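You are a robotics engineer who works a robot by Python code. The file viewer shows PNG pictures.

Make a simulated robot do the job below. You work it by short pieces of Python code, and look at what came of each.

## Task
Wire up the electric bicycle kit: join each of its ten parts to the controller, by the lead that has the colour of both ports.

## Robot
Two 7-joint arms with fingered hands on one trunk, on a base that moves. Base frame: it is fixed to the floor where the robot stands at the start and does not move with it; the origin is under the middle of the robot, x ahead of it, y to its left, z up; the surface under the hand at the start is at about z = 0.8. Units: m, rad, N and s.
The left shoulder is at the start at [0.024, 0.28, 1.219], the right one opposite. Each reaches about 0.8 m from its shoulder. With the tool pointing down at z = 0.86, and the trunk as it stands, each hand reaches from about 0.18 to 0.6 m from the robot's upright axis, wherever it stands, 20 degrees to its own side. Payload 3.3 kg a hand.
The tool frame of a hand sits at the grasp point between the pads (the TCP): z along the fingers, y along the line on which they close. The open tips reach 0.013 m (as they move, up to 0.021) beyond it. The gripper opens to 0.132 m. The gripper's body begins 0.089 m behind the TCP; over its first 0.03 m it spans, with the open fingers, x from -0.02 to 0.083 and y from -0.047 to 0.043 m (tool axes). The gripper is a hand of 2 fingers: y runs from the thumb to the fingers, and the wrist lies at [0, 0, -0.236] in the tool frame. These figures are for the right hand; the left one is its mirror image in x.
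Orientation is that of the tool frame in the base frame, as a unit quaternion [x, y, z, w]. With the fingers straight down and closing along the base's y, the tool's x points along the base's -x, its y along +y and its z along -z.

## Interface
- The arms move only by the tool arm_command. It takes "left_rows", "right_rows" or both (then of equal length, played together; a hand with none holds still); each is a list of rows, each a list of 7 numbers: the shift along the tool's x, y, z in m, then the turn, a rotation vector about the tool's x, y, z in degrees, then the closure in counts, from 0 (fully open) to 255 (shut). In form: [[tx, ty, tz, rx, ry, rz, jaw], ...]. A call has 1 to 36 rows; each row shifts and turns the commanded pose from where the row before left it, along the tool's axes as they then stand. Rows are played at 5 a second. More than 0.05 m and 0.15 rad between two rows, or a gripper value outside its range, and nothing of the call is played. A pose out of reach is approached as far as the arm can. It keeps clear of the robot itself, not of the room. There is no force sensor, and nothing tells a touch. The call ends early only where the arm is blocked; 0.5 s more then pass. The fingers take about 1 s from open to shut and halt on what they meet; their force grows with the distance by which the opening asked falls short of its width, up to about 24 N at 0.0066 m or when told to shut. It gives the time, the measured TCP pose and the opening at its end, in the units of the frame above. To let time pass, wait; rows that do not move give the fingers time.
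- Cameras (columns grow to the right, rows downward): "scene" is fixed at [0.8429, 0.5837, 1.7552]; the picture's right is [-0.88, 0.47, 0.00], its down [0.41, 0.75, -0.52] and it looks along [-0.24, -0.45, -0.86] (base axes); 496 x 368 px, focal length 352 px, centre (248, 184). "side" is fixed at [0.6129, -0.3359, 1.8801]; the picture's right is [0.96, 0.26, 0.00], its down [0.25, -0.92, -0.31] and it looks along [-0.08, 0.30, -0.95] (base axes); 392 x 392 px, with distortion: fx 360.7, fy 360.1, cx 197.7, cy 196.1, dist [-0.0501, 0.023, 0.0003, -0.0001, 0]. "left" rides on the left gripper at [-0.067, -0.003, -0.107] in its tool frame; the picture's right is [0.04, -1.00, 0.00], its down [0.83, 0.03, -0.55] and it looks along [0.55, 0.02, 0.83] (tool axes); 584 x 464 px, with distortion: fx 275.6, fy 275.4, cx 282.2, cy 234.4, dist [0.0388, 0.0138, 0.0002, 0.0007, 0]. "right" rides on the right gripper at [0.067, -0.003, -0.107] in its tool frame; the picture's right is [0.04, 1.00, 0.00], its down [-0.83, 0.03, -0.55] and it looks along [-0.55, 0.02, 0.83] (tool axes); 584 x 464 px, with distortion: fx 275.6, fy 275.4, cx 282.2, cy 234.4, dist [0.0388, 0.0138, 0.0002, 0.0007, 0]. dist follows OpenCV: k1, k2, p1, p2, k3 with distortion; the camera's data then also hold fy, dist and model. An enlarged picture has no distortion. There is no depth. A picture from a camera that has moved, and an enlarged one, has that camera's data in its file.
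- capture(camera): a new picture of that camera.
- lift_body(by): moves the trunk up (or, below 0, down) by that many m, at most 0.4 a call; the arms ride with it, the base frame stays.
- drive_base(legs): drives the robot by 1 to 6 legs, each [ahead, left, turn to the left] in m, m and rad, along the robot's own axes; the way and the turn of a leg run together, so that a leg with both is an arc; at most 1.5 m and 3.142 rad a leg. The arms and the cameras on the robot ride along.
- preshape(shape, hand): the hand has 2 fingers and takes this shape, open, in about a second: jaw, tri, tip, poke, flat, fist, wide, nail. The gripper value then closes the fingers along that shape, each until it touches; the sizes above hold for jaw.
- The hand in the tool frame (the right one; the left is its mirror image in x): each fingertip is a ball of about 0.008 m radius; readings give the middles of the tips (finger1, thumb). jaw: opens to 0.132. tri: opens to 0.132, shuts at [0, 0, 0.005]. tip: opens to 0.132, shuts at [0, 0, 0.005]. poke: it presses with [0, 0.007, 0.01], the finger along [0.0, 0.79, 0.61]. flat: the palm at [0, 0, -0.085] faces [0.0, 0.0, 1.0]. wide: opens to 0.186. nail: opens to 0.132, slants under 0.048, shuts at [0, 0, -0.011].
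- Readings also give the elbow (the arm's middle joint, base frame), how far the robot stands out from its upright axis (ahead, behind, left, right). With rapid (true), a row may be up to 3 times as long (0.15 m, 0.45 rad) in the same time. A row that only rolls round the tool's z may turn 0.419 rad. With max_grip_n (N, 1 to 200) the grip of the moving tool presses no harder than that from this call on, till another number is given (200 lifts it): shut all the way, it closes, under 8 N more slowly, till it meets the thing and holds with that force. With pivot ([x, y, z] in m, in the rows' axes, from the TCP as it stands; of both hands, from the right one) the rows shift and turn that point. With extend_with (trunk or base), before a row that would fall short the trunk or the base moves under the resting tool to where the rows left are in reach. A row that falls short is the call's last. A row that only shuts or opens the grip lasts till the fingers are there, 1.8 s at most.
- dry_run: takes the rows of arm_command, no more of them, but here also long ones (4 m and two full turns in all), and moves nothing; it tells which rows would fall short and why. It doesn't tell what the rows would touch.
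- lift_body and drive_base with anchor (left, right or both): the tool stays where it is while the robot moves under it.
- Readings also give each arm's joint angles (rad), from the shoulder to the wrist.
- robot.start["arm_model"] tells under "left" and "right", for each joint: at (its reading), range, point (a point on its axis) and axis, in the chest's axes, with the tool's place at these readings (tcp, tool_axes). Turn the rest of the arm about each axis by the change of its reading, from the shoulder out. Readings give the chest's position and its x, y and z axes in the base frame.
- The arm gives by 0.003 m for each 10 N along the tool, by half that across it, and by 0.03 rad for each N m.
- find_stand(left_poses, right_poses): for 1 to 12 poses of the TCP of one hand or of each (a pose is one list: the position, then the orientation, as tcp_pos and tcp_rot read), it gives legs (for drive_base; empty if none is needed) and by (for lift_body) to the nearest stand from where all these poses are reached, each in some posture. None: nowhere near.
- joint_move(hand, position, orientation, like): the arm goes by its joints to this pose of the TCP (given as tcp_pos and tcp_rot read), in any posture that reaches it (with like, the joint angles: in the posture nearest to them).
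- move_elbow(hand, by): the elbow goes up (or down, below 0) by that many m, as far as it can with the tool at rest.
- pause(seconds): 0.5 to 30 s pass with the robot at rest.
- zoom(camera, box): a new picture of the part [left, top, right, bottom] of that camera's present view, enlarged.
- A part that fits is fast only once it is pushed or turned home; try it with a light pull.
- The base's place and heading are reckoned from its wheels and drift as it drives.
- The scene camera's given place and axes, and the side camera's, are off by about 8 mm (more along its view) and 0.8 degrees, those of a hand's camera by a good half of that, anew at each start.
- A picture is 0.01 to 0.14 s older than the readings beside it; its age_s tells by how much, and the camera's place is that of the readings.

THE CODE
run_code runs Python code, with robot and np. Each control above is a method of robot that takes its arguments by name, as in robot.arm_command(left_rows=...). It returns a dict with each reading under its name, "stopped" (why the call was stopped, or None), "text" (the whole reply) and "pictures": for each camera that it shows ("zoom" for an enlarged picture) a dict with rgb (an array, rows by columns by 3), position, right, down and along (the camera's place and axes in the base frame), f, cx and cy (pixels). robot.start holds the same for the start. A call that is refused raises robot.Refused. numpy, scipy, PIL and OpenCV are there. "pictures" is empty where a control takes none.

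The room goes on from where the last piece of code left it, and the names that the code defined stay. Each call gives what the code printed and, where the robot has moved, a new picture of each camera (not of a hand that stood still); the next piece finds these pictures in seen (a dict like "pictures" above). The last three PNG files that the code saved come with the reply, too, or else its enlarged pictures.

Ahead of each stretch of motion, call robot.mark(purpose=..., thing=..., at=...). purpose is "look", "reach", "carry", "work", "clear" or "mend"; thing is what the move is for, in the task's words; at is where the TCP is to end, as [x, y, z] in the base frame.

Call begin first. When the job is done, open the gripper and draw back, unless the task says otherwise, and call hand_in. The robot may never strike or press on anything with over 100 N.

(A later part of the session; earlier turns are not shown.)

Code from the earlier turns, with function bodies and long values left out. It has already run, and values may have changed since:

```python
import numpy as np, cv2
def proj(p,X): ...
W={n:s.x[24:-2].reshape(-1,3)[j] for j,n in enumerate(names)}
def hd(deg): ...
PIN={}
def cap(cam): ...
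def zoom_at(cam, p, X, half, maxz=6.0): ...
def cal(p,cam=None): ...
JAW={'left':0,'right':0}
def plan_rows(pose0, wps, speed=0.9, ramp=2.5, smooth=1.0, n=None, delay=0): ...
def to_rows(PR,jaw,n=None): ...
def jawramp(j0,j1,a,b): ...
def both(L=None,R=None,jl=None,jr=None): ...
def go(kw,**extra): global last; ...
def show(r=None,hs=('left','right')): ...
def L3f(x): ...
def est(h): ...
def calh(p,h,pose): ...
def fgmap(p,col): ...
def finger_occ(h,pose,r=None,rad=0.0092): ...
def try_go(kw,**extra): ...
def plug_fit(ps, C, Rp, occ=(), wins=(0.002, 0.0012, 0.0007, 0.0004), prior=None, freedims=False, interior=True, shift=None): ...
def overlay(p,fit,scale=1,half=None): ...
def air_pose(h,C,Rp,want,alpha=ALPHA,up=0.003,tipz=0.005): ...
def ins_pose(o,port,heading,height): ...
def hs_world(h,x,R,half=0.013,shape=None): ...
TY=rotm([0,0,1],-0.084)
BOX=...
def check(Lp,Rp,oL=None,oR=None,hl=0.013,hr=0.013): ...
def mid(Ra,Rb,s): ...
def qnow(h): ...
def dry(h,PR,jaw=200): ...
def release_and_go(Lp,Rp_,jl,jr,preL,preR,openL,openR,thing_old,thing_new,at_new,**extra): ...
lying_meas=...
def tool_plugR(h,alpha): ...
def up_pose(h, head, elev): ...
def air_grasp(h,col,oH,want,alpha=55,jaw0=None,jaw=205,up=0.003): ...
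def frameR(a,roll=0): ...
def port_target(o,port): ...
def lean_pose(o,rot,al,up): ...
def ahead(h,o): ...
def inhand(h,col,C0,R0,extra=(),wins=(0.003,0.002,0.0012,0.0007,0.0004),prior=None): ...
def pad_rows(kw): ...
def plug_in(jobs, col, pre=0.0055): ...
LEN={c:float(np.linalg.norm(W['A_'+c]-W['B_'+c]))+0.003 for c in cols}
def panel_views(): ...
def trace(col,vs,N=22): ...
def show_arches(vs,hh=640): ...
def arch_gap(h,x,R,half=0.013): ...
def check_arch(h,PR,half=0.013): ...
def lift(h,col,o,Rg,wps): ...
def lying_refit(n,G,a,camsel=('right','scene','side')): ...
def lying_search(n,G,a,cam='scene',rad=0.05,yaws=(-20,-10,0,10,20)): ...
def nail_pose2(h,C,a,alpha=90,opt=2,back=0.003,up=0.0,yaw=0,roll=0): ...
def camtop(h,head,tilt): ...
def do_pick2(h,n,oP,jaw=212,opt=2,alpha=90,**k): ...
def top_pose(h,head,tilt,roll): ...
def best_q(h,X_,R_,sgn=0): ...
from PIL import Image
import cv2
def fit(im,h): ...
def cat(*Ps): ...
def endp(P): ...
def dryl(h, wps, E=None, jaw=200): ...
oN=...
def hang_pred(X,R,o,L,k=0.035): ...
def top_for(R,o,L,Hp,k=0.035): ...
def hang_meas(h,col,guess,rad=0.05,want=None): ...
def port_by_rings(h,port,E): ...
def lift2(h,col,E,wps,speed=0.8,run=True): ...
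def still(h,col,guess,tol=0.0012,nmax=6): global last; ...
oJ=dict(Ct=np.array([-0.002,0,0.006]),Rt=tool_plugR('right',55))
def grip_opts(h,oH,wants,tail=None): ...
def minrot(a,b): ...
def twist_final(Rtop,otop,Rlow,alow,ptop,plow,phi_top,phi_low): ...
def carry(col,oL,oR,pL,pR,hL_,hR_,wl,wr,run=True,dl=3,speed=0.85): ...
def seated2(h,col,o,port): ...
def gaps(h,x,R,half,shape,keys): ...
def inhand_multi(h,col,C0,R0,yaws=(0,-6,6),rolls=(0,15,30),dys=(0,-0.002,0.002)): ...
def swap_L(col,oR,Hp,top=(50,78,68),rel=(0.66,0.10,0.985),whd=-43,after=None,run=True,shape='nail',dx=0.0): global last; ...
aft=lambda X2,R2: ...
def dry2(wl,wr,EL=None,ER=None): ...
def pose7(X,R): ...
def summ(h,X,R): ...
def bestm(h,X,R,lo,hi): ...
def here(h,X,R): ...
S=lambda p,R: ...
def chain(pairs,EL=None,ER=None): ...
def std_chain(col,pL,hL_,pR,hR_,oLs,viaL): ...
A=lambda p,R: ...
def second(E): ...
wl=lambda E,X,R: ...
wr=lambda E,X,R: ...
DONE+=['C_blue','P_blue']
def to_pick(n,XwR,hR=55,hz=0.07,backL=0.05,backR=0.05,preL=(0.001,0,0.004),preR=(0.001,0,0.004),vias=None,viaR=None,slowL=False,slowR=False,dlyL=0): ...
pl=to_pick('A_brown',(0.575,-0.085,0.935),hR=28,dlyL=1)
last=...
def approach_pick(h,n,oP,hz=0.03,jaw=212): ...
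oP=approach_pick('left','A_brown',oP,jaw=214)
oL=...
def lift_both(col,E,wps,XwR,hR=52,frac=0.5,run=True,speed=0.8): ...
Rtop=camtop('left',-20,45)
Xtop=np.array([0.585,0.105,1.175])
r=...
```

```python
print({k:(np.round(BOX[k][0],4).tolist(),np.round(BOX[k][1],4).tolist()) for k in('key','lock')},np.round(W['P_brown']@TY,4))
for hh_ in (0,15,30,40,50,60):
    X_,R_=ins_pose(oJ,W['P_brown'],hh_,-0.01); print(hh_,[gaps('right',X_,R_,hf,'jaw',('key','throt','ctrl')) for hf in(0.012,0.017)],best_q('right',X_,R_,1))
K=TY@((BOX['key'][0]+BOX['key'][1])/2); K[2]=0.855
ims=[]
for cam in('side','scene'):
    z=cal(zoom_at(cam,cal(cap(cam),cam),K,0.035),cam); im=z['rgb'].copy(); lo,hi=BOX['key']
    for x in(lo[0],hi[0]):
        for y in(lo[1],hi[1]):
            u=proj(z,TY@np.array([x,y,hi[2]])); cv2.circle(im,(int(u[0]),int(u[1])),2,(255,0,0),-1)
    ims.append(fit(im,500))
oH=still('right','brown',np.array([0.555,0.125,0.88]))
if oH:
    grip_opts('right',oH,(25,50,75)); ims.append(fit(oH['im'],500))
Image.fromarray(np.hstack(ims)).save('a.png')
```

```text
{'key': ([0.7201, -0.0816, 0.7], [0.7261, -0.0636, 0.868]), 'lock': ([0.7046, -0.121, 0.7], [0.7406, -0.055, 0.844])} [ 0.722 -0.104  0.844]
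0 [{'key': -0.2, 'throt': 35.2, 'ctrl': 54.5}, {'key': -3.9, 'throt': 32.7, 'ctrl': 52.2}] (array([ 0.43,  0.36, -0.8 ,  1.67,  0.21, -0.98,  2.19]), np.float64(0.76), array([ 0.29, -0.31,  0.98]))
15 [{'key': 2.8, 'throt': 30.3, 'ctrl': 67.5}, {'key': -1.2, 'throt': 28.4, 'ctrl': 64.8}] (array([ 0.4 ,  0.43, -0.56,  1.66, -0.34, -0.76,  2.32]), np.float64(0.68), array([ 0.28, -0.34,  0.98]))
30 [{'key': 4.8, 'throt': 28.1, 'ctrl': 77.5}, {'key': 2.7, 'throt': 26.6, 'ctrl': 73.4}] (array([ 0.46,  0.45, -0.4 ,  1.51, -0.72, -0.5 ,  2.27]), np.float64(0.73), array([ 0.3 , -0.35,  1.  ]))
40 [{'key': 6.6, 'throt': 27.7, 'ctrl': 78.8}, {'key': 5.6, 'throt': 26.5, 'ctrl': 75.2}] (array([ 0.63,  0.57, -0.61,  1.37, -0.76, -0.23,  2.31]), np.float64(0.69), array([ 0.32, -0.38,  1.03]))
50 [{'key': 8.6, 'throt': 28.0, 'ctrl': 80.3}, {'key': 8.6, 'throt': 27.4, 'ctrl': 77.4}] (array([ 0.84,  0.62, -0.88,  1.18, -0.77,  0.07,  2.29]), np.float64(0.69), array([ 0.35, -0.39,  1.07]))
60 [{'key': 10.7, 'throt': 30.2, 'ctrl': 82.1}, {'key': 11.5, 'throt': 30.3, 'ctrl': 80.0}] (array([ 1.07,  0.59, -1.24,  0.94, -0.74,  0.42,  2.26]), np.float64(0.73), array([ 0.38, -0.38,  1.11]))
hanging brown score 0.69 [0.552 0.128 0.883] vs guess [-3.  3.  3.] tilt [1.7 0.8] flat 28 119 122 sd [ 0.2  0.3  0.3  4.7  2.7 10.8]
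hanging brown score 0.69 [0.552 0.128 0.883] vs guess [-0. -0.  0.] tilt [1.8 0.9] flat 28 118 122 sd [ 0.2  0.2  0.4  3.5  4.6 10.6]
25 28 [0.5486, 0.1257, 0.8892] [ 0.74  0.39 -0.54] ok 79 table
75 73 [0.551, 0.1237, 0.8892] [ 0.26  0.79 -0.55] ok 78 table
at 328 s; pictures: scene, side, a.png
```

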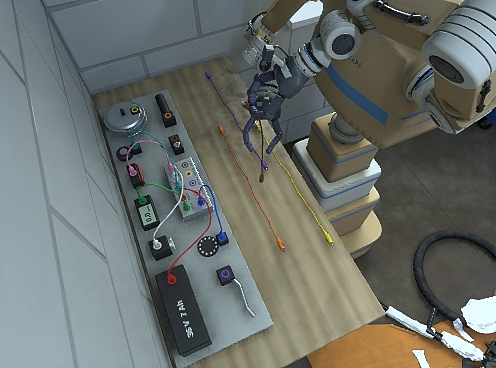

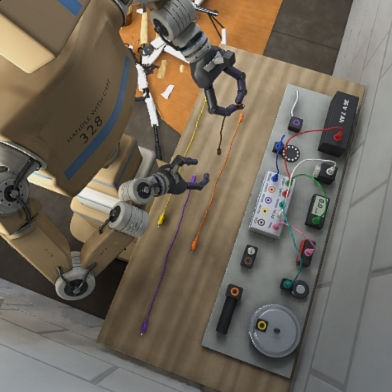

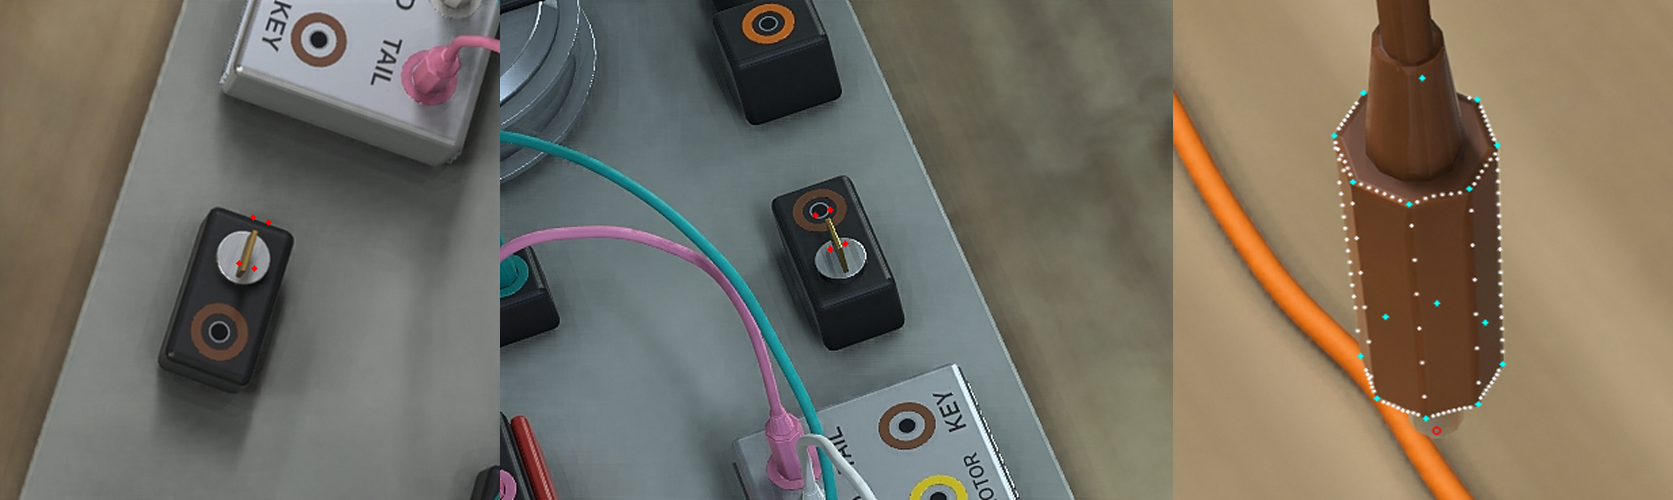

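```python
oR=air_grasp('right','brown',oH,73,55,jaw=200,up=0.004)
if oR: Image.fromarray(oR['im']).save('a.png'); print(oR['closed']); show()
```

```text
right in tool [-4.3 -1.2  4.4] alpha 54.3 out 0.4 ahead/below [-2.8  3.1] fit 108 111
heading 73 nudge [-1.  -1.2 -2.9]
width 0.0104 [[0.0003, 0.0121, 0.0038], [-0.0001, -0.0106, 0.0041]]
right in tool [-3.8  0.8  6.5] alpha 54.5 out -0.7 ahead/below [-0.2  4.7] fit 79 85
True
left [0.5835, 0.1066, 1.1736] w 0.0058 tips [[-0.0004, 0.0097, -0.0111], [0.0002, -0.0126, -0.0119]] q [2.555, 0.267, -1.77, 2.224, -1.168, -0.009, -1.375] elb [0.3962, 0.3705, 1.4535]
right [0.5485, 0.1203, 0.8898] w 0.0104 tips [[0.0003, 0.0121, 0.0038], [-0.0001, -0.0106, 0.0041]] q [0.702, 0.237, -0.976, 1.698, -0.859, -0.438, 2.405] elb [0.3591, -0.2807, 1.0064]
t 333.0
at 333 s; pictures: scene, right, side, a.png
```

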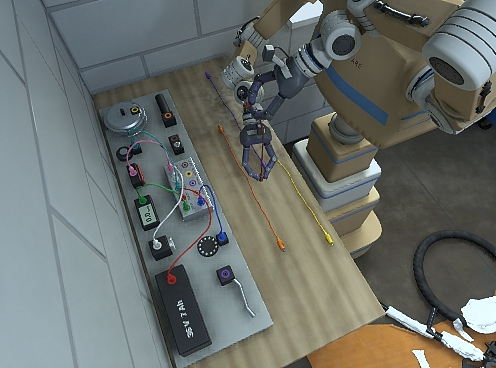

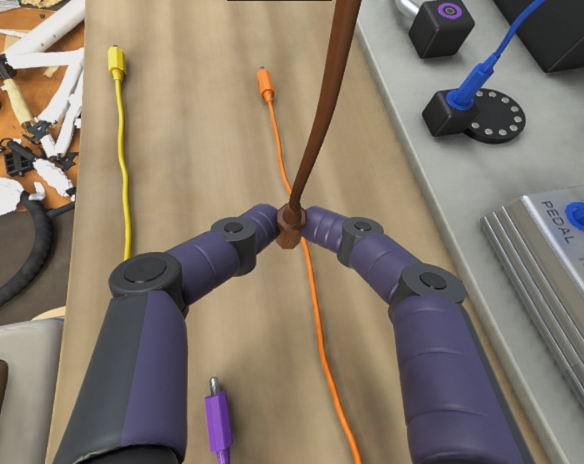

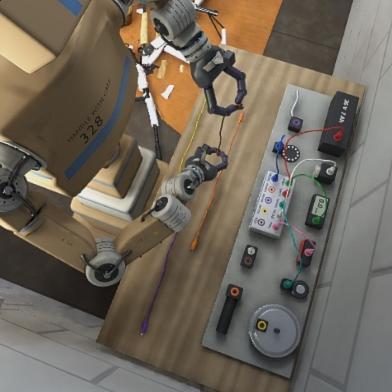

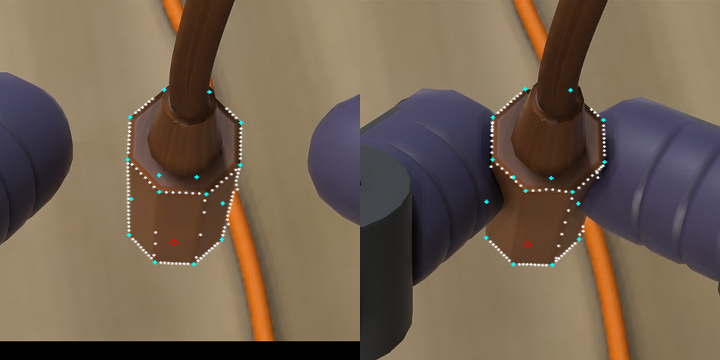

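```python
def swap_L(col,oR,Hp,top=(50,78,68),rel=(0.66,0.10,0.985),whd=-43,after=None,run=True,shape='nail',dx=0.0,mingap=0.04):
    global last
    EL=est('left'); ER=est('right'); Hp=np.array(Hp); Rt2=top_pose('right',*top); X2,th=top_for(Rt2,oR,LEN[col],Hp); D=np.array([dx,0,0])
    Rp_=plan_rows(ER,[(np.array([0.645,0.03,0.95])+D,mid(ER[1],Rt2,0.15)),(X2*[1,1,0]+[-0.01,-0.01,min(1.09,X2[2]-0.08)],mid(ER[1],Rt2,0.6)),(X2,Rt2)],speed=0.8)
    w=[(np.array([0.67,0.14,1.15])+D,camtop('left',-15,35)),(np.array([0.665,0.135,1.04])+D,camtop('left',-15,30)),(np.array(rel)+D,camtop('left',-15,30))]
    if EL[0][2]<1.2: w=[(np.array([0.66,0.135,1.09])+D,camtop('left',-15,33)),w[2]]
    Lp=plan_rows(EL,w,speed=0.7,n=len(Rp_[0])-1)
    R0=camtop('left',whd,55); Xw=Hp+[0,0,0.003]+(0.0115*R0[:,2]-0.065*hd(whd) if shape=='nail' else -0.005*R0[:,2]-0.056*hd(whd))+[0,0,0.02]
    def second(E): return plan_rows(E,[((w[-1][0]+Xw)/2+[-0.008,0.012,0],mid(w[-1][1],R0,0.5)),(Xw,R0)],speed=0.7)
    L2=second(endp(Lp)); n=len(Lp[0])-1
    t=robot.dry_run(**both(cat(Lp,L2),Rp_,255,255))['text']; print(L3f(X2),L3f(Xw),t[:150].split('fingertips')[0]); check(Lp,Rp_,dict(Ct=np.array([-0.003,0,-0.0065]),Rt=tool_plugR('left',-90)),oR)
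    if after: print('after',chain([((Lp[0][i],Lp[1][i]),(Rp_[0][min(i,len(Rp_[0])-1)],Rp_[1][min(i,len(Rp_[0])-1)])) for i in list(range(3,n,3))+[n]]+[((Xw,R0),None),((Hp+[0.008,-0.005,0],camtop('left',-40,55)),None)]+after(X2,Rt2),EL,ER))
    if 'every row is in reach' not in t or not run: return None
    robot.mark(purpose='carry',thing=col+' lead',at=L3f(X2)); go(both(Lp,Rp_,255,255)); show()
    robot.mark(purpose='reach',thing=col+' lead',at=L3f(Xw))
    if shape!=last['left_shape']:
        last=robot.preshape(shape=shape,hand='left'); JAW['left']=0
        return try_go({'left_rows':to_rows(second(est('left')),185)})
    return try_go({'left_rows':[[0]*6+[185.0]]+to_rows(second(est('left')),185)})
def aft_for(pL,hL_,pR,hR_,oLs,oRs,midR=(-0.03,-0.02,0.01)):
    XiL,RiL=ins_pose(oLs,W[pL],hL_,0.02); XiR,RiR=ins_pose(oRs,W[pR],hR_,0.02)
    return lambda X2,Rt2:[((XiL-0.06*hd(hL_)+[0,0,0.02],mid(camtop('left',-40,55),RiL,0.7)),((X2+XiR)/2+midR,mid(Rt2,RiR,0.5))),((XiL,RiL),(XiR,RiR))]
Hp=np.array([0.595,-0.01,0.885])
swap_L('brown',oR,Hp,rel=(0.66,0.085,0.985),dx=-0.06,after=aft_for('C_brown',-25,'P_brown',42,oN,oR),run=False)
Image.fromarray(np.zeros((8,8,3),np.uint8)).save('a.png')
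```

```text
[0.6676, -0.0209, 1.1184] [0.5544, 0.0279, 0.9014] every row is in reach
left 
rows 14 hands gap 89 14 L (162, 'C_blue', 14) R (79, 'table', 0) span [0.26 0.23 0.19 0.16 0.15 0.16 0.18 0.19]
after ok
at 333 s; pictures: scene, side, a.png
```

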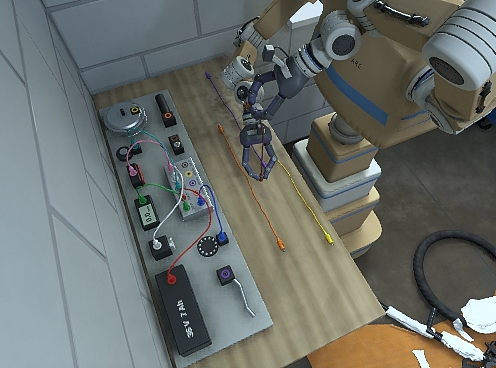

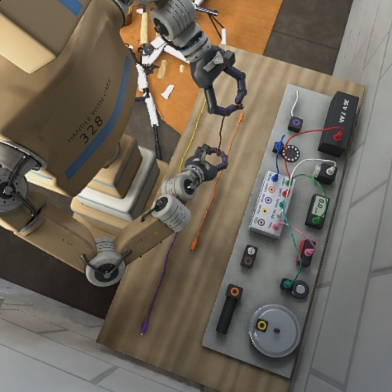

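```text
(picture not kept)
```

```python
r=swap_L('brown',oR,Hp,rel=(0.66,0.08,1.0),dx=-0.06)
if r:
    show(hs=('left',)); oH=still('left','brown',Hp+[0.005,0,0])
    if oH:
        XiL,RiL=ins_pose(oN,W['C_brown'],-25,0.02)
        grip_opts('left',oH,(-10,-35,-60),lambda X,R:[(XiL-0.06*hd(-25)+[0,0,0.005],mid(R,RiL,0.8)),(XiL,RiL)])
        Image.fromarray(oH['im']).save('a.png')
```

```text
[0.6676, -0.0209, 1.1184] [0.5544, 0.0279, 0.9014] every row is in reach
left 
rows 14 hands gap 84 12 L (171, 'C_blue', 14) R (79, 'table', 0) span [0.26 0.23 0.19 0.16 0.15 0.15 0.17 0.18]
left [0.6014, 0.0792, 1.0011] w 0.0058 tips [[-0.0004, 0.0097, -0.0111], [0.0002, -0.0126, -0.0119]] q [2.155, 0.009, -1.995, 1.965, -1.082, -0.152, -1.375] elb [0.4675, 0.2896, 1.3635]
right [0.666, -0.0217, 1.1202] w 0.0102 tips [[0.0003, 0.0121, 0.0038], [0.0002, -0.0103, 0.0043]] q [0.918, 0.604, -0.728, 1.99, -0.695, -0.337, 1.667] elb [0.3652, -0.3909, 1.0798]
t 336.9
left [0.5518, 0.03, 0.9003] w 0.0351 tips [[0.0003, 0.0258, -0.0108], [-0.0005, -0.0272, -0.0103]] q [1.731, 0.065, -2.44, 2.161, -0.044, -1.143, -2.417] elb [0.5098, 0.3109, 1.2359]
t 340.9
hanging brown score 0.69 [0.609 0.013 0.881] vs guess [ 9. 24. -4.] tilt [ -3.5 -21.2] flat 12 13 13 sd [  4.4   1.6   9.2 133.5 168.2 112.8]
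hanging brown score 0.61 [ 0.593 -0.012  0.877] vs guess [-16. -25.  -3.] tilt [ -9.4 -14.2] flat 36 61 101 sd [ 0.5  0.3  0.5  8.7  9.3 13. ]
hanging brown score 0.66 [ 0.595 -0.005  0.88 ] vs guess [3. 7. 2.] tilt [-27.5  -2.6] flat 32 113 124 sd [ 0.2  0.3  0.3  6.6  4.  11.7]
hanging brown score 0.66 [ 0.595 -0.005  0.88 ] vs guess [ 0. -0. -0.] tilt [-27.5  -2.5] flat 37 110 125 sd [ 0.2  0.1  0.3  4.5  6.5 11.9]
-10 -12 [0.6019, -0.0072, 0.8721] [ 0.43 -0.18 -0.88] ok 71 table
-35 -58 [0.5985, -0.0132, 0.8742] [ 0.14 -0.7  -0.7 ] ok 61 table
at 347 s; pictures: scene, right, left, side, a.png
```

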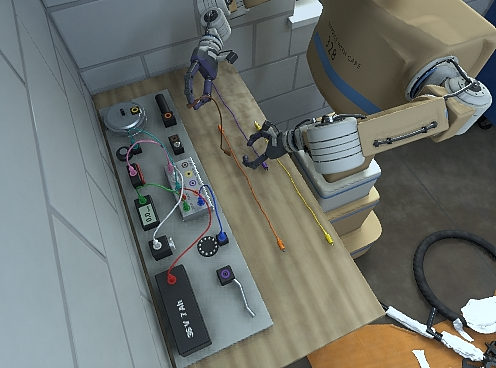

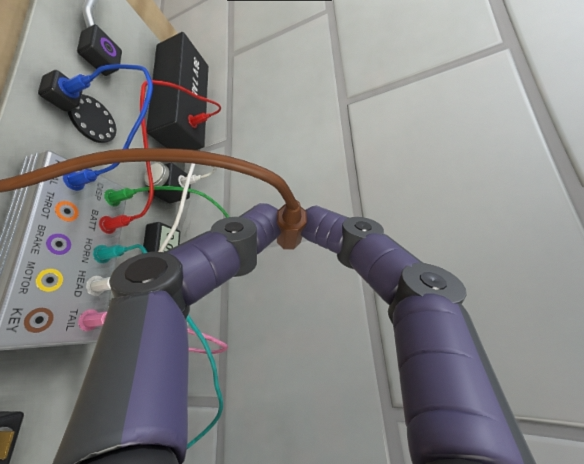

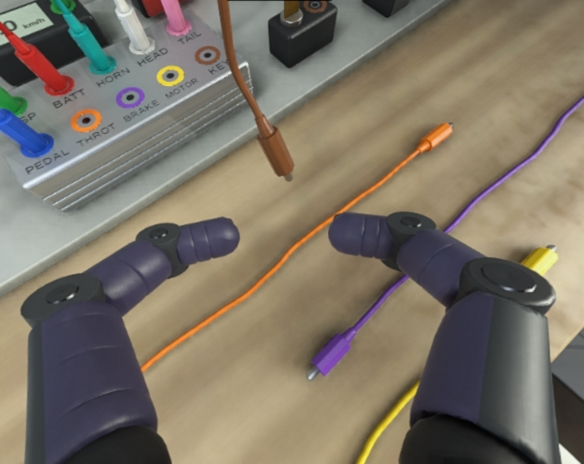

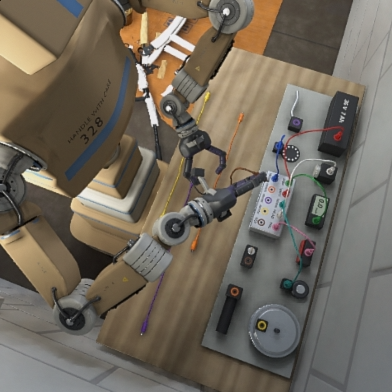

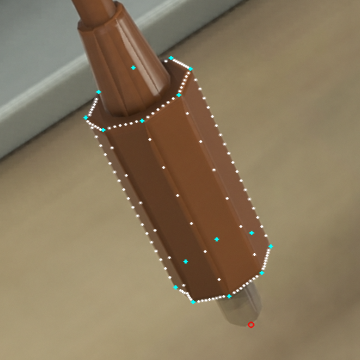

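```python
oL=air_grasp('left','brown',oH,-12,55,jaw=198)
if oL: Image.fromarray(oL['im']).save('a.png'); print(oL['closed']); show()
```

```text
left in tool [ 4.2 -1.  -8.5] alpha 131.7 out -4.9 ahead/below [4.6 2.2] fit 45 48
heading -12 nudge [ 1.7 -1.   1.3]
False
left [0.6026, -0.0086, 0.8737] w 0.0297 tips [[-0.0004, 0.0228, -0.0097], [-0.0005, -0.0244, -0.0112]] q [1.574, -0.168, -1.845, 1.457, -1.175, -0.464, -1.566] elb [0.4956, 0.238, 1.2049]
right [0.6644, -0.0218, 1.1196] w 0.0102 tips [[0.0003, 0.0121, 0.0038], [-0.0003, -0.0106, 0.0044]] q [0.925, 0.611, -0.74, 1.993, -0.684, -0.337, 1.672] elb [0.3644, -0.39, 1.0814]
t 350.1
at 351 s; pictures: scene, left, side, a.png
```

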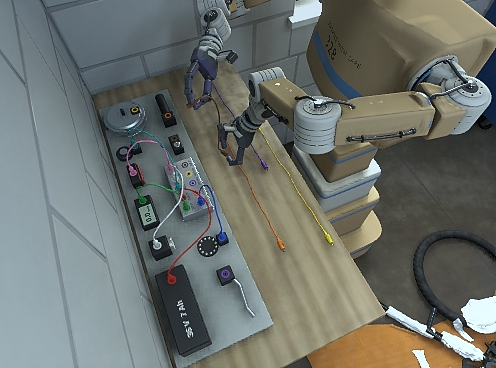

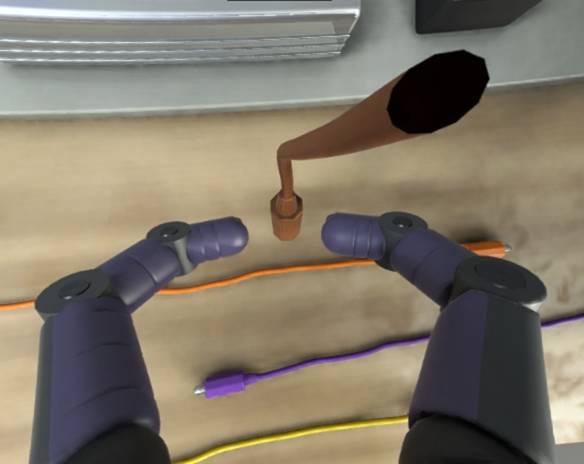

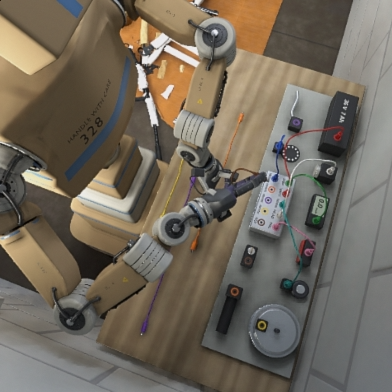

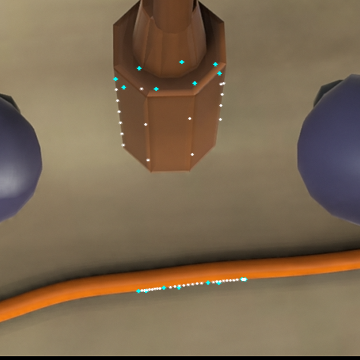

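```python
Xa,Ra,da=air_pose('left',oH['C'],oH['R'],-58,57,0.003,-0.0115); Ct=Ra.T@(oH['C']-Xa)
print('camera at',L3f(Xa+Ra@np.array([-0.072,-0.003,-0.115])))
robot.mark(purpose='mend',thing='brown lead',at=L3f(Xa))
r=try_go({'left_rows':to_rows(plan_rows(est('left'),[(Xa,Ra)],speed=0.6),195)})
if r:
    last=robot.pause(seconds=1.0)
    o=inhand('left','brown',Ct,Ra.T@oH['R'],wins=(0.005,0.003,0.002,0.0012,0.0007,0.0004)); print(np.round((o['Ct']-Ct)*1000,1))
    Image.fromarray(np.hstack([fit(overlay(o['z'],o,1.2),464),cap('left')['rgb']])).save('a.png')
```

```text
camera at [0.6265, 0.0376, 0.9972]
left in tool [ -0.6   1.  -11. ] alpha 70.1 out -3.1 ahead/below [-0.2 -0.4] fit 54 68
[-3.1  1.  -1.1]
at 355 s; pictures: scene, left, side, a.png
```

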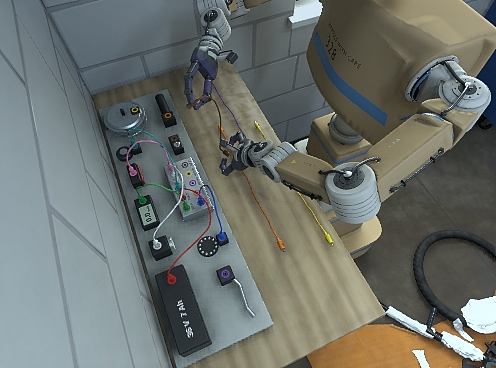

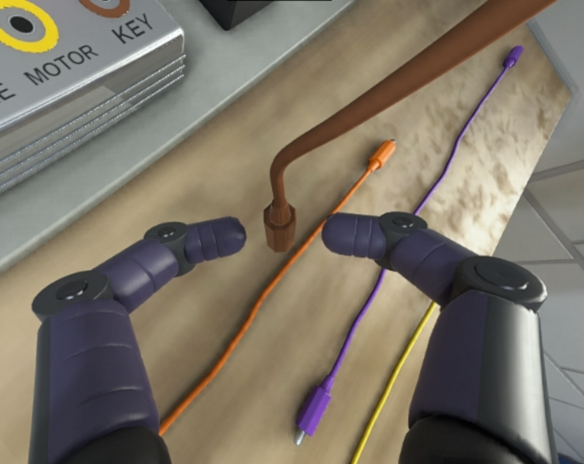

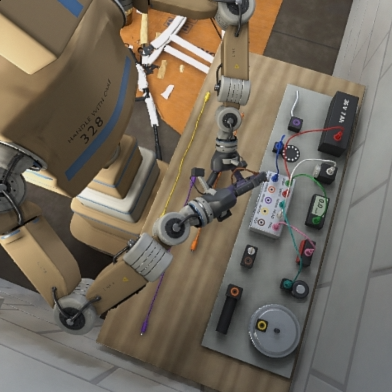

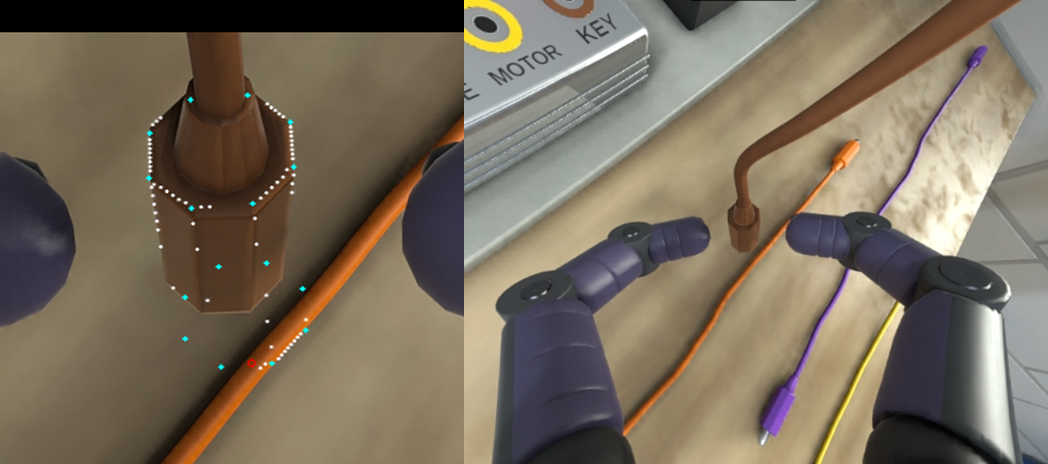

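```python
def refit(h,col,C0,R0,span=0.006,step=0.003):
    E=est(h); p=calh(cap(h),h,E); z=calh(zoom_at(h,p,E[0]+E[1]@C0,0.026),h,E); fgmap(z,col); occ=finger_occ(h,E); bo=None
    a=R0[:,2]; d=np.array([0,0,1.])-a[2]*a; d/=np.linalg.norm(d); g=np.arange(-span,span+1e-9,step)
    for u in g:
        for v in g:
            o=plug_fit([z],E[0]+E[1]@(C0+u*d+[0,v,0]),E[1]@R0,occ=occ,wins=(0.002,0.0012,0.0007,0.0004),prior=np.array([0.005,0.005,0.005,0.08,0.08,0.2]))
            if bo is None or o['inl']>bo['inl']: bo=o
    o=bo; o['Ct']=E[1].T@(o['C']-E[0]); o['Rt']=E[1].T@o['R']; o['E']=E; o['z']=z; a=o['Rt'][:,2]; sg=1 if h=='right' else -1
    o['alpha']=np.degrees(np.arctan2(-sg*a[0],a[2])); o['im']=overlay(z,o,1.2)
    print(h,'in tool',np.round(o['Ct']*1000,1),'alpha',round(o['alpha'],1),'out',round(np.degrees(a[1]),1),'ahead/below',np.round(np.array(ahead(h,o))*1000,1),'fit',o['inl'],o['n']); return o
def close_on(h,col,o,Ct,jaw):
    d=o['Ct']-Ct; rows=([[float(x) for x in d]+[0,0,0,float(jaw)],[0]*6+[float(jaw)]] if np.linalg.norm(d)>0.0008 else [])+[[0]*6+[255.0]]*2
    robot.mark(purpose='reach',thing=col+' lead',at=L3f(o['E'][0]+o['E'][1]@d))
    r=go({h+'_rows':rows},max_grip_n=200); print('nudge',np.round(d*1000,1),'width',r[h+'_width'],r[h+'_fingertips'])
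    o2=refit(h,col,Ct-[0,0,0.001],o['Rt'],0.002,0.002); o2['im']=np.hstack([o['im'],o2['im']]); return o2
o=refit('left','brown',Ct,Ra.T@oH['R'])
if o['inl']>0.85*o['n'] and o['n']>80 and abs(o['alpha']-56)<6:
    oL=close_on('left','brown',o,Ct,195); Image.fromarray(oL['im']).save('a.png')
else: Image.fromarray(o['im']).save('a.png')
```

```text
left in tool [-1.6  2.  -7.2] alpha 55.0 out 1.5 ahead/below [3.4 1. ] fit 106 107
nudge [-4.1  2.   2.7] width 0.0066 [[-0.0002, 0.0088, -0.0115], [-0.0002, -0.013, -0.0129]]
left in tool [  2.8  -1.  -11.6] alpha 55.9 out 1.2 ahead/below [-1.2  2.8] fit 71 80
at 357 s; pictures: scene, left, side, a.png
```

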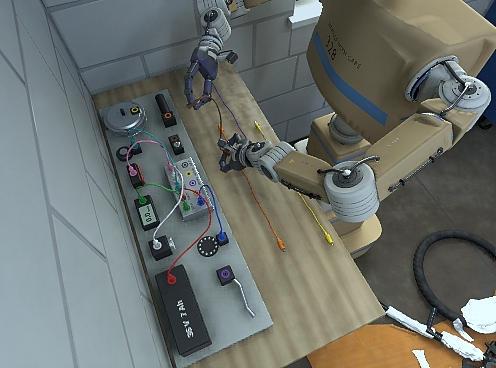

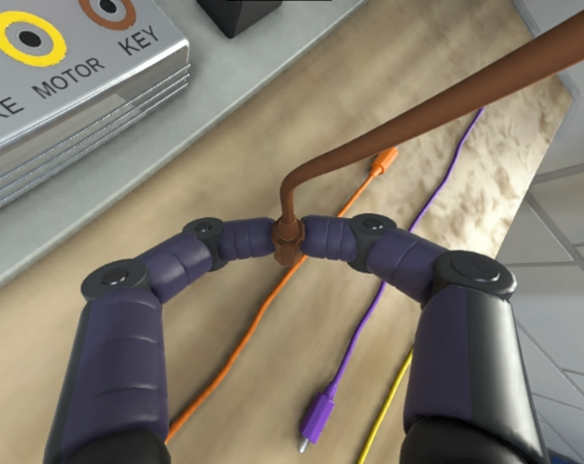

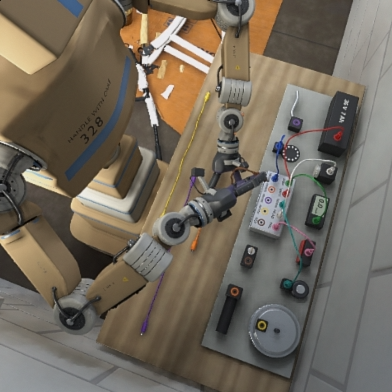

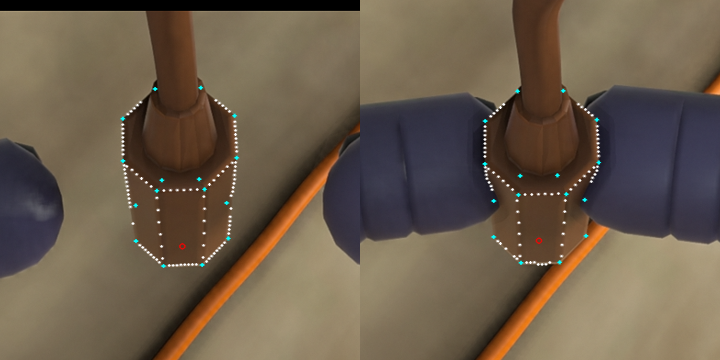

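```python
a=ins_pose(oL,W['C_brown'],-25,-0.01); b=ins_pose(oR,W['P_brown'],42,-0.01); check((a[0][None],a[1][None]),(b[0][None],b[1][None]),hl=0.018,hr=0.018); print(gaps('right',*b,0.018,'jaw',('key',)),arch_gap('left',*a))
wl=lambda E,X,R:[(X-0.075*hd(-25)+[0,0,0.008],mid(E[1],R,0.8)),(X-0.03*hd(-25)+[0,0,0.002],R,0.7)]
wr=lambda E,X,R:[(np.array([0.675,-0.12,1.03]),mid(E[1],R,0.55)),(X-0.02*hd(42)+[0,0,0.035],R)]
hh=carry('brown',oL,oR,'C_brown','P_brown',-25,42,wl,wr,dl=0,run=False)
Image.fromarray(np.zeros((8,8,3),np.uint8)).save('a.png')
```

```text
rows 0 hands gap 48 0 L (6, 'ctrl', 0) R (6, 'key', 0) span 
{'key': 5.8} (np.float64(0.029514353393583513), 'white')
rows 15 hands gap 53 15 L (25, 'C_white', 15) R (19, 'key', 15) span [0.23 0.22 0.19 0.17 0.15 0.14 0.13 0.12]
left arch gap 19 white 15 end 19
right arch gap 96 teal 8 end 105
every row is in reach
left
at 357 s; pictures: scene, side, a.png
```

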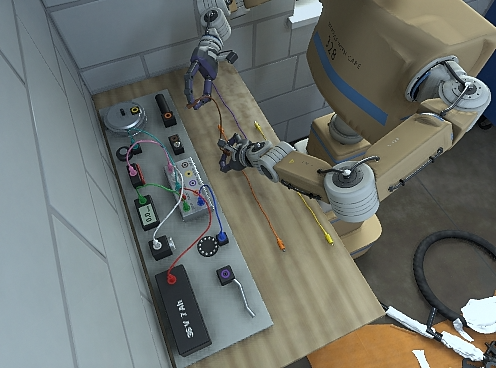

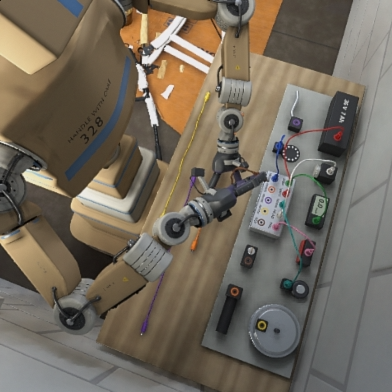

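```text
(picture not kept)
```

```python
hh=carry('brown',oL,oR,'C_brown','P_brown',-25,42,wl,wr,dl=0)
```

```text
rows 15 hands gap 53 15 L (25, 'C_white', 15) R (19, 'key', 15) span [0.23 0.22 0.19 0.17 0.15 0.14 0.13 0.12]
left arch gap 19 white 15 end 19
right arch gap 96 teal 8 end 105
every row is in reach
left 
left [0.7336, -0.0515, 0.89] w 0.0058 tips [[-0.0002, 0.0088, -0.0115], [-0.0002, -0.013, -0.0129]] q [1.414, -0.108, -1.965, 1.197, -0.45, -0.791, -2.447] elb [0.4935, 0.2546, 1.159]
right [0.7094, -0.1681, 0.8936] w 0.0102 tips [[0.0003, 0.0121, 0.0038], [-0.0006, -0.0101, 0.004]] q [0.737, 0.641, -0.668, 1.473, -0.846, -0.232, 2.449] elb [0.3305, -0.3961, 1.0502]
t 360.9
C_brown ring n 173 rms 0.039 s 1.009 vs map [0.8  0.1  1.33]
left in tool [  2.86  -0.9  -11.52] alpha 56.0 out 0.4 fit 80 86 sd [ 0.08  0.09  0.3   3.    3.49 12.57] tilt [-0.3 -0.6] tip-port [-0.48 -1.44 17.49]
P_brown ring n 139 rms 0.031 s 1.0073 vs map [0.46 0.32 1.18]
right in tool [-3.66  0.84  6.25] alpha 53.7 out -0.8 fit 70 79 sd [ 0.13  0.1   0.36  4.09  3.37 13.16] tilt [0.4 0.2] tip-port [ 0.26 -3.1  19.65]
at 361 s; pictures: scene, right, left, side, a.png
```

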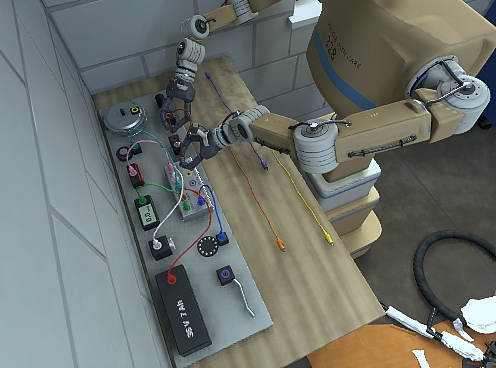

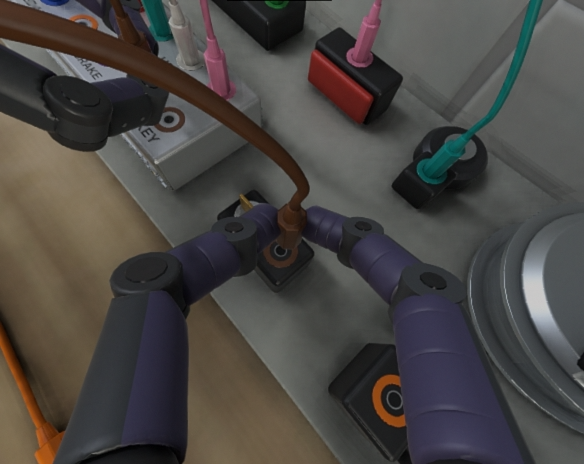

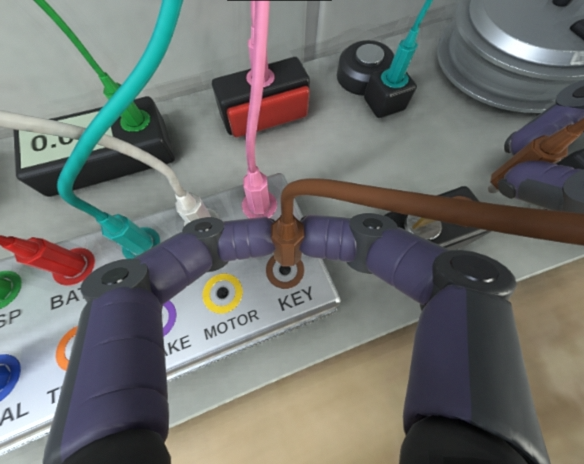

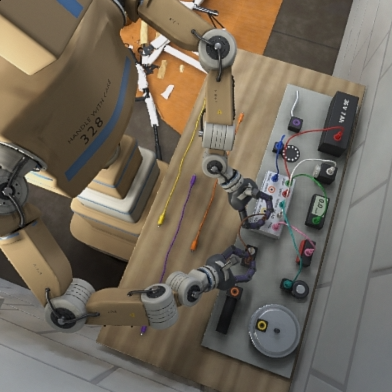

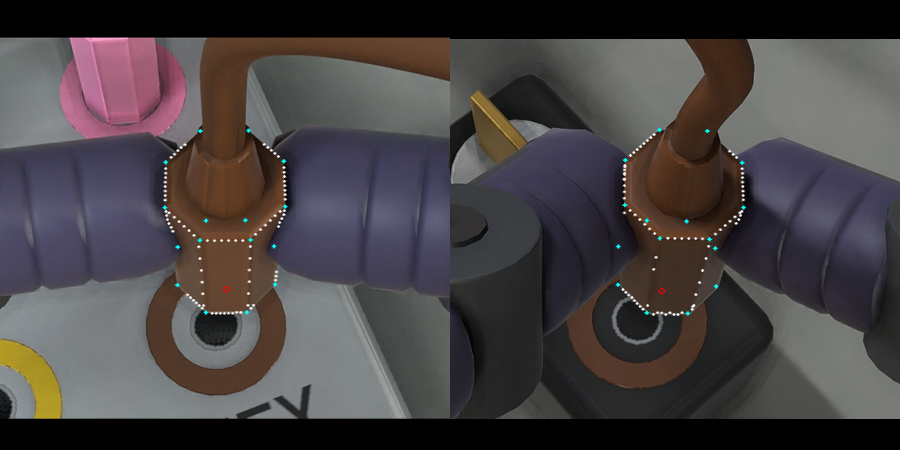

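```python
hL,hR=hh
ok=plug_in({'left':(hL,'C_brown',-25),'right':(hR,'P_brown',42)},'brown'); print(ok); show()
if ok: Image.fromarray(np.hstack([seated2('left','brown',hL,'C_brown'),seated2('right','brown',hR,'P_brown')])).save('a.png')
```

```text
left in tool [  2.7  -0.8 -11.4] alpha 54.0 out 1.2 ahead/below [-1.2  2.6] fit 87 92
  entered? C_brown off [-0.7  1.1  1. ] slip 0.0 tilt [ 2.1 -0.3]
right in tool [-3.6  1.   5.8] alpha 56.4 out 0.2 ahead/below [-0.4  3.9] fit 83 85
  entered? P_brown off [0.  2.  0.3] slip 0.3 tilt [-1.3 -2. ]
  moved left [-1.1 -1.5 -8.8]
C_brown gap mm 0.13 fit 82 88 rings 2 tilt [ 2.6 -0.8]
  moved right [-1.2 -1.9 -8.5]
P_brown gap mm 0.41 fit 86 88 rings 0 tilt [0.8 0.6]
True
left [0.7324, -0.0504, 0.8613] w 0.0065 tips [[-0.0002, 0.0088, -0.0115], [-0.0001, -0.0123, -0.0133]] q [1.36, -0.141, -2.049, 1.108, -0.351, -0.759, -2.478] elb [0.4866, 0.2465, 1.142]
right [0.7081, -0.1651, 0.8624] w 0.0102 tips [[0.0003, 0.0121, 0.0038], [-0.0006, -0.0101, 0.004]] q [0.709, 0.614, -0.721, 1.382, -0.756, -0.18, 2.367] elb [0.3272, -0.3866, 1.0418]
t 363.6
left in tool [  2.2  -0.7 -11.8] alpha 53.3 out 0.9 ahead/below [-1.   2.2] fit 82 88
no ring; base-map [0.2 0.  1.1]
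right in tool [-2.9  0.9  5.6] alpha 53.5 out -0.5 ahead/below [-0.3  3.2] fit 91 93
P_brown ring n 83 s 0.966 base-ring [-1.52 -1.    4.57] base-X [-0.07 -0.05  0.  ] ring-map [ 1.8  1.3 -4.2] tilt [0.8 0.6]
at 364 s; pictures: scene, right, left, side, a.png
```

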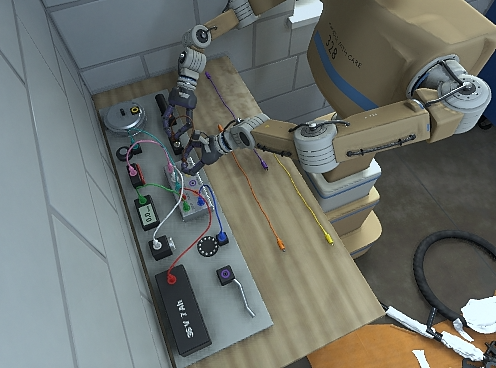

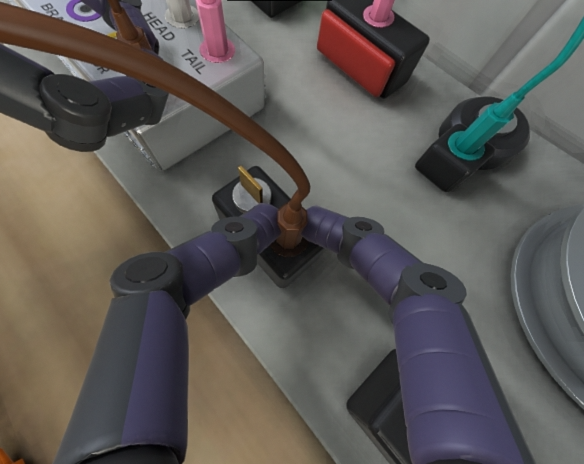

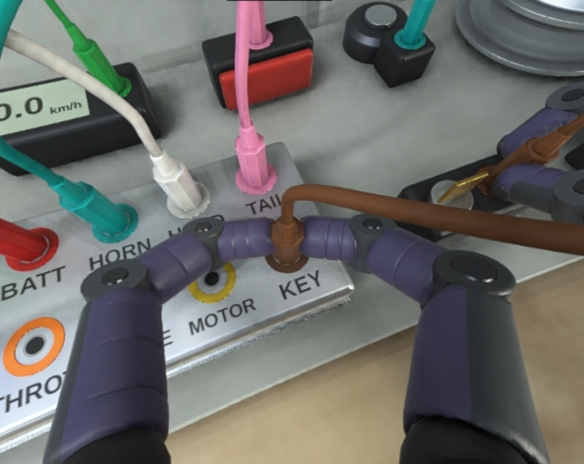

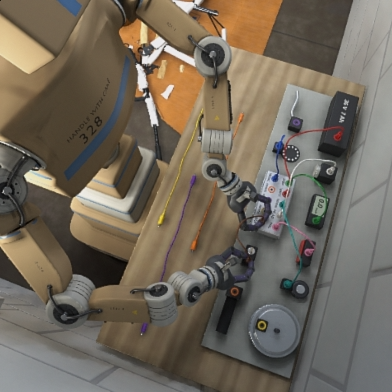

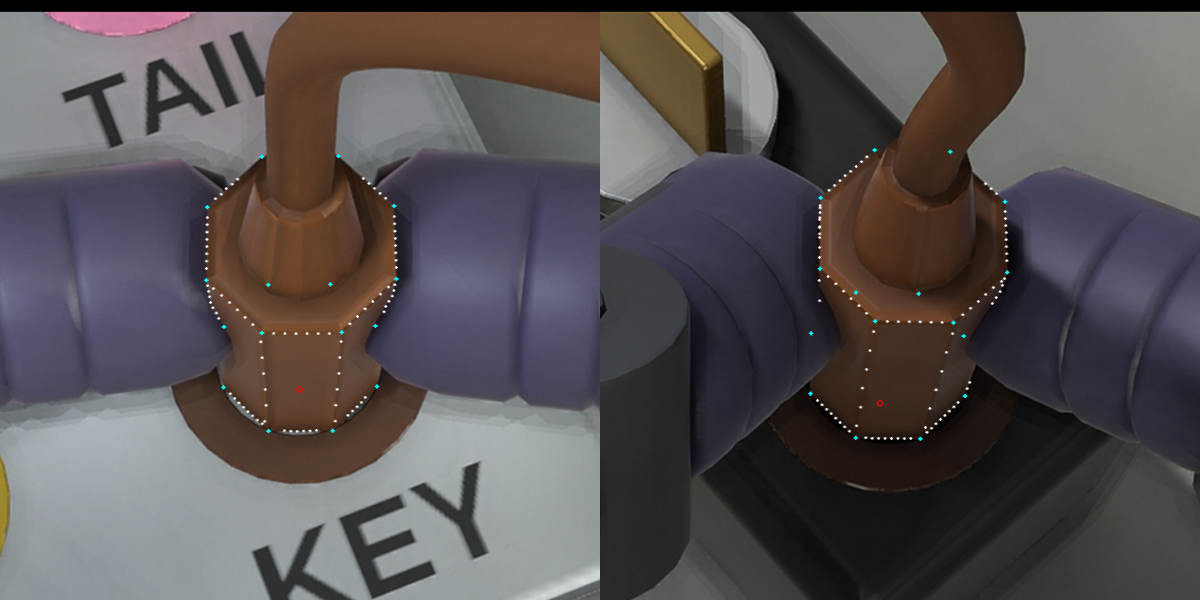

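```python
DONE+=['C_brown','P_brown']
vs=panel_views(); trace('brown',vs)
oA=lying_search('A_yellow',W['A_yellow'],PIN['A_yellow'])
viaR=[(np.array([0.605,-0.185,0.92]),camtop('right',25,55))]
pl=to_pick('A_yellow',(0.545,-0.05,0.93),hR=33,hz=0.04,viaR=viaR,backL=0.06)
print(best_q('right',viaR[0][0],viaR[0][1],1))
im=show_arches(vs); (im if hasattr(im,'save') else Image.fromarray(im)).save('a.png')
```

```text
brown cost 5 apex [ 0.657 -0.116  0.957] quarter [ 0.69  -0.059  0.934] mid [ 0.657 -0.116  0.957] 3q [ 0.691 -0.157  0.935]
A_yellow 0.81 [0.456 0.356 0.806] [0.058 0.998 0.   ] 73 73
0 22 ok
rows 22 hands gap 47 0 L (2, 'C_brown', 0) R (3, 'P_brown', 1) span 
left arch gap 9 brown 1 end 242
right arch gap 9 brown 1 end 100
(array([ 0.15,  0.44, -0.01,  2.12, -1.12, -0.77,  2.61]), np.float64(0.34), array([ 0.22, -0.35,  0.97]))
at 364 s; pictures: scene, side, a.png
```

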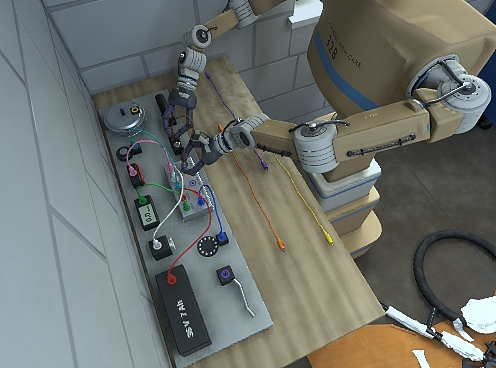

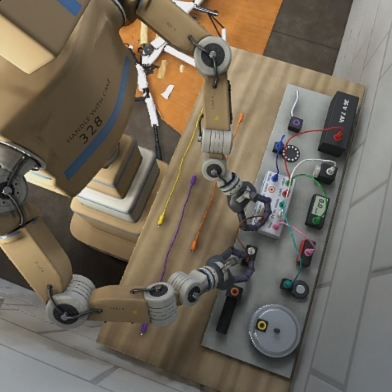

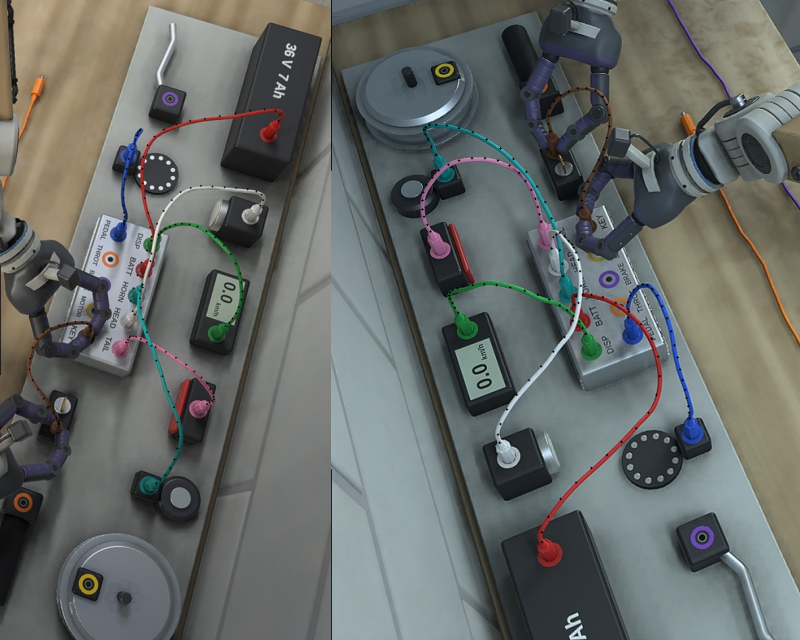

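```python
Lp,Rp_,Xh=pl
r=release_and_go(Lp,Rp_,210,jawramp(214,185,5,9),(0.001,0,0.004),(0.001,0.0,0.004),210,214,'brown lead','yellow lead',Xh)
if r:
    show(); oP=lying_meas('left','A_yellow'); vs=panel_views(); trace('brown',vs)
    im=show_arches(vs); (im if hasattr(im,'save') else Image.fromarray(im)).save('a.png')
```

```text
STOPPED stopped in row 7 (right hand): the arm was blocked; the commanded pose is now the measured one
left [0.6496, 0.0184, 0.8838] w 0.0237 tips [[-0.0002, 0.02, -0.0114], [-0.0002, -0.02, -0.0113]] q [1.292, 0.096, -1.658, 1.653, -1.007, -1.082, -2.152] elb [0.4973, 0.3131, 1.1299]
right [0.6362, -0.1899, 0.9009] w 0.0265 tips [[-0.0005, 0.0223, 0.0061], [-0.0013, -0.0225, 0.0059]] q [0.461, 0.843, -0.576, 1.936, -0.733, -0.436, 2.683] elb [0.2597, -0.4347, 1.0407]
t 366.7
Traceback (most recent call last):
  File "code185", line 4, in <module>
    show(); oP=lying_meas('left','A_yellow'); vs=panel_views(); trace('brown',vs)
               ~~~~~~~~~~^^^^^^^^^^^^^^^^^^^
  File "code63", line 16, in lying_meas
    E=est(h); z=fgmap(calh(zoom_at(h,calh(cap(h),h,E),W[n],0.022),h,E),n[2:])
                      ~~~~^^^^^^^^^^^^^^^^^^^^^^^^^^^^^^^^^^^^^^^^^^^^
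  File "code27", line 10, in calh
    x,R=pose; Rm,tm=MOUNT[h]; q=dict(p); q['position']=x+R@tm; q['right'],q['down'],q['along']=(R@Rm).T
                                ~~~~^^^
TypeError: 'NoneType' object is not iterable
at 367 s; pictures: scene, right, left, side
```

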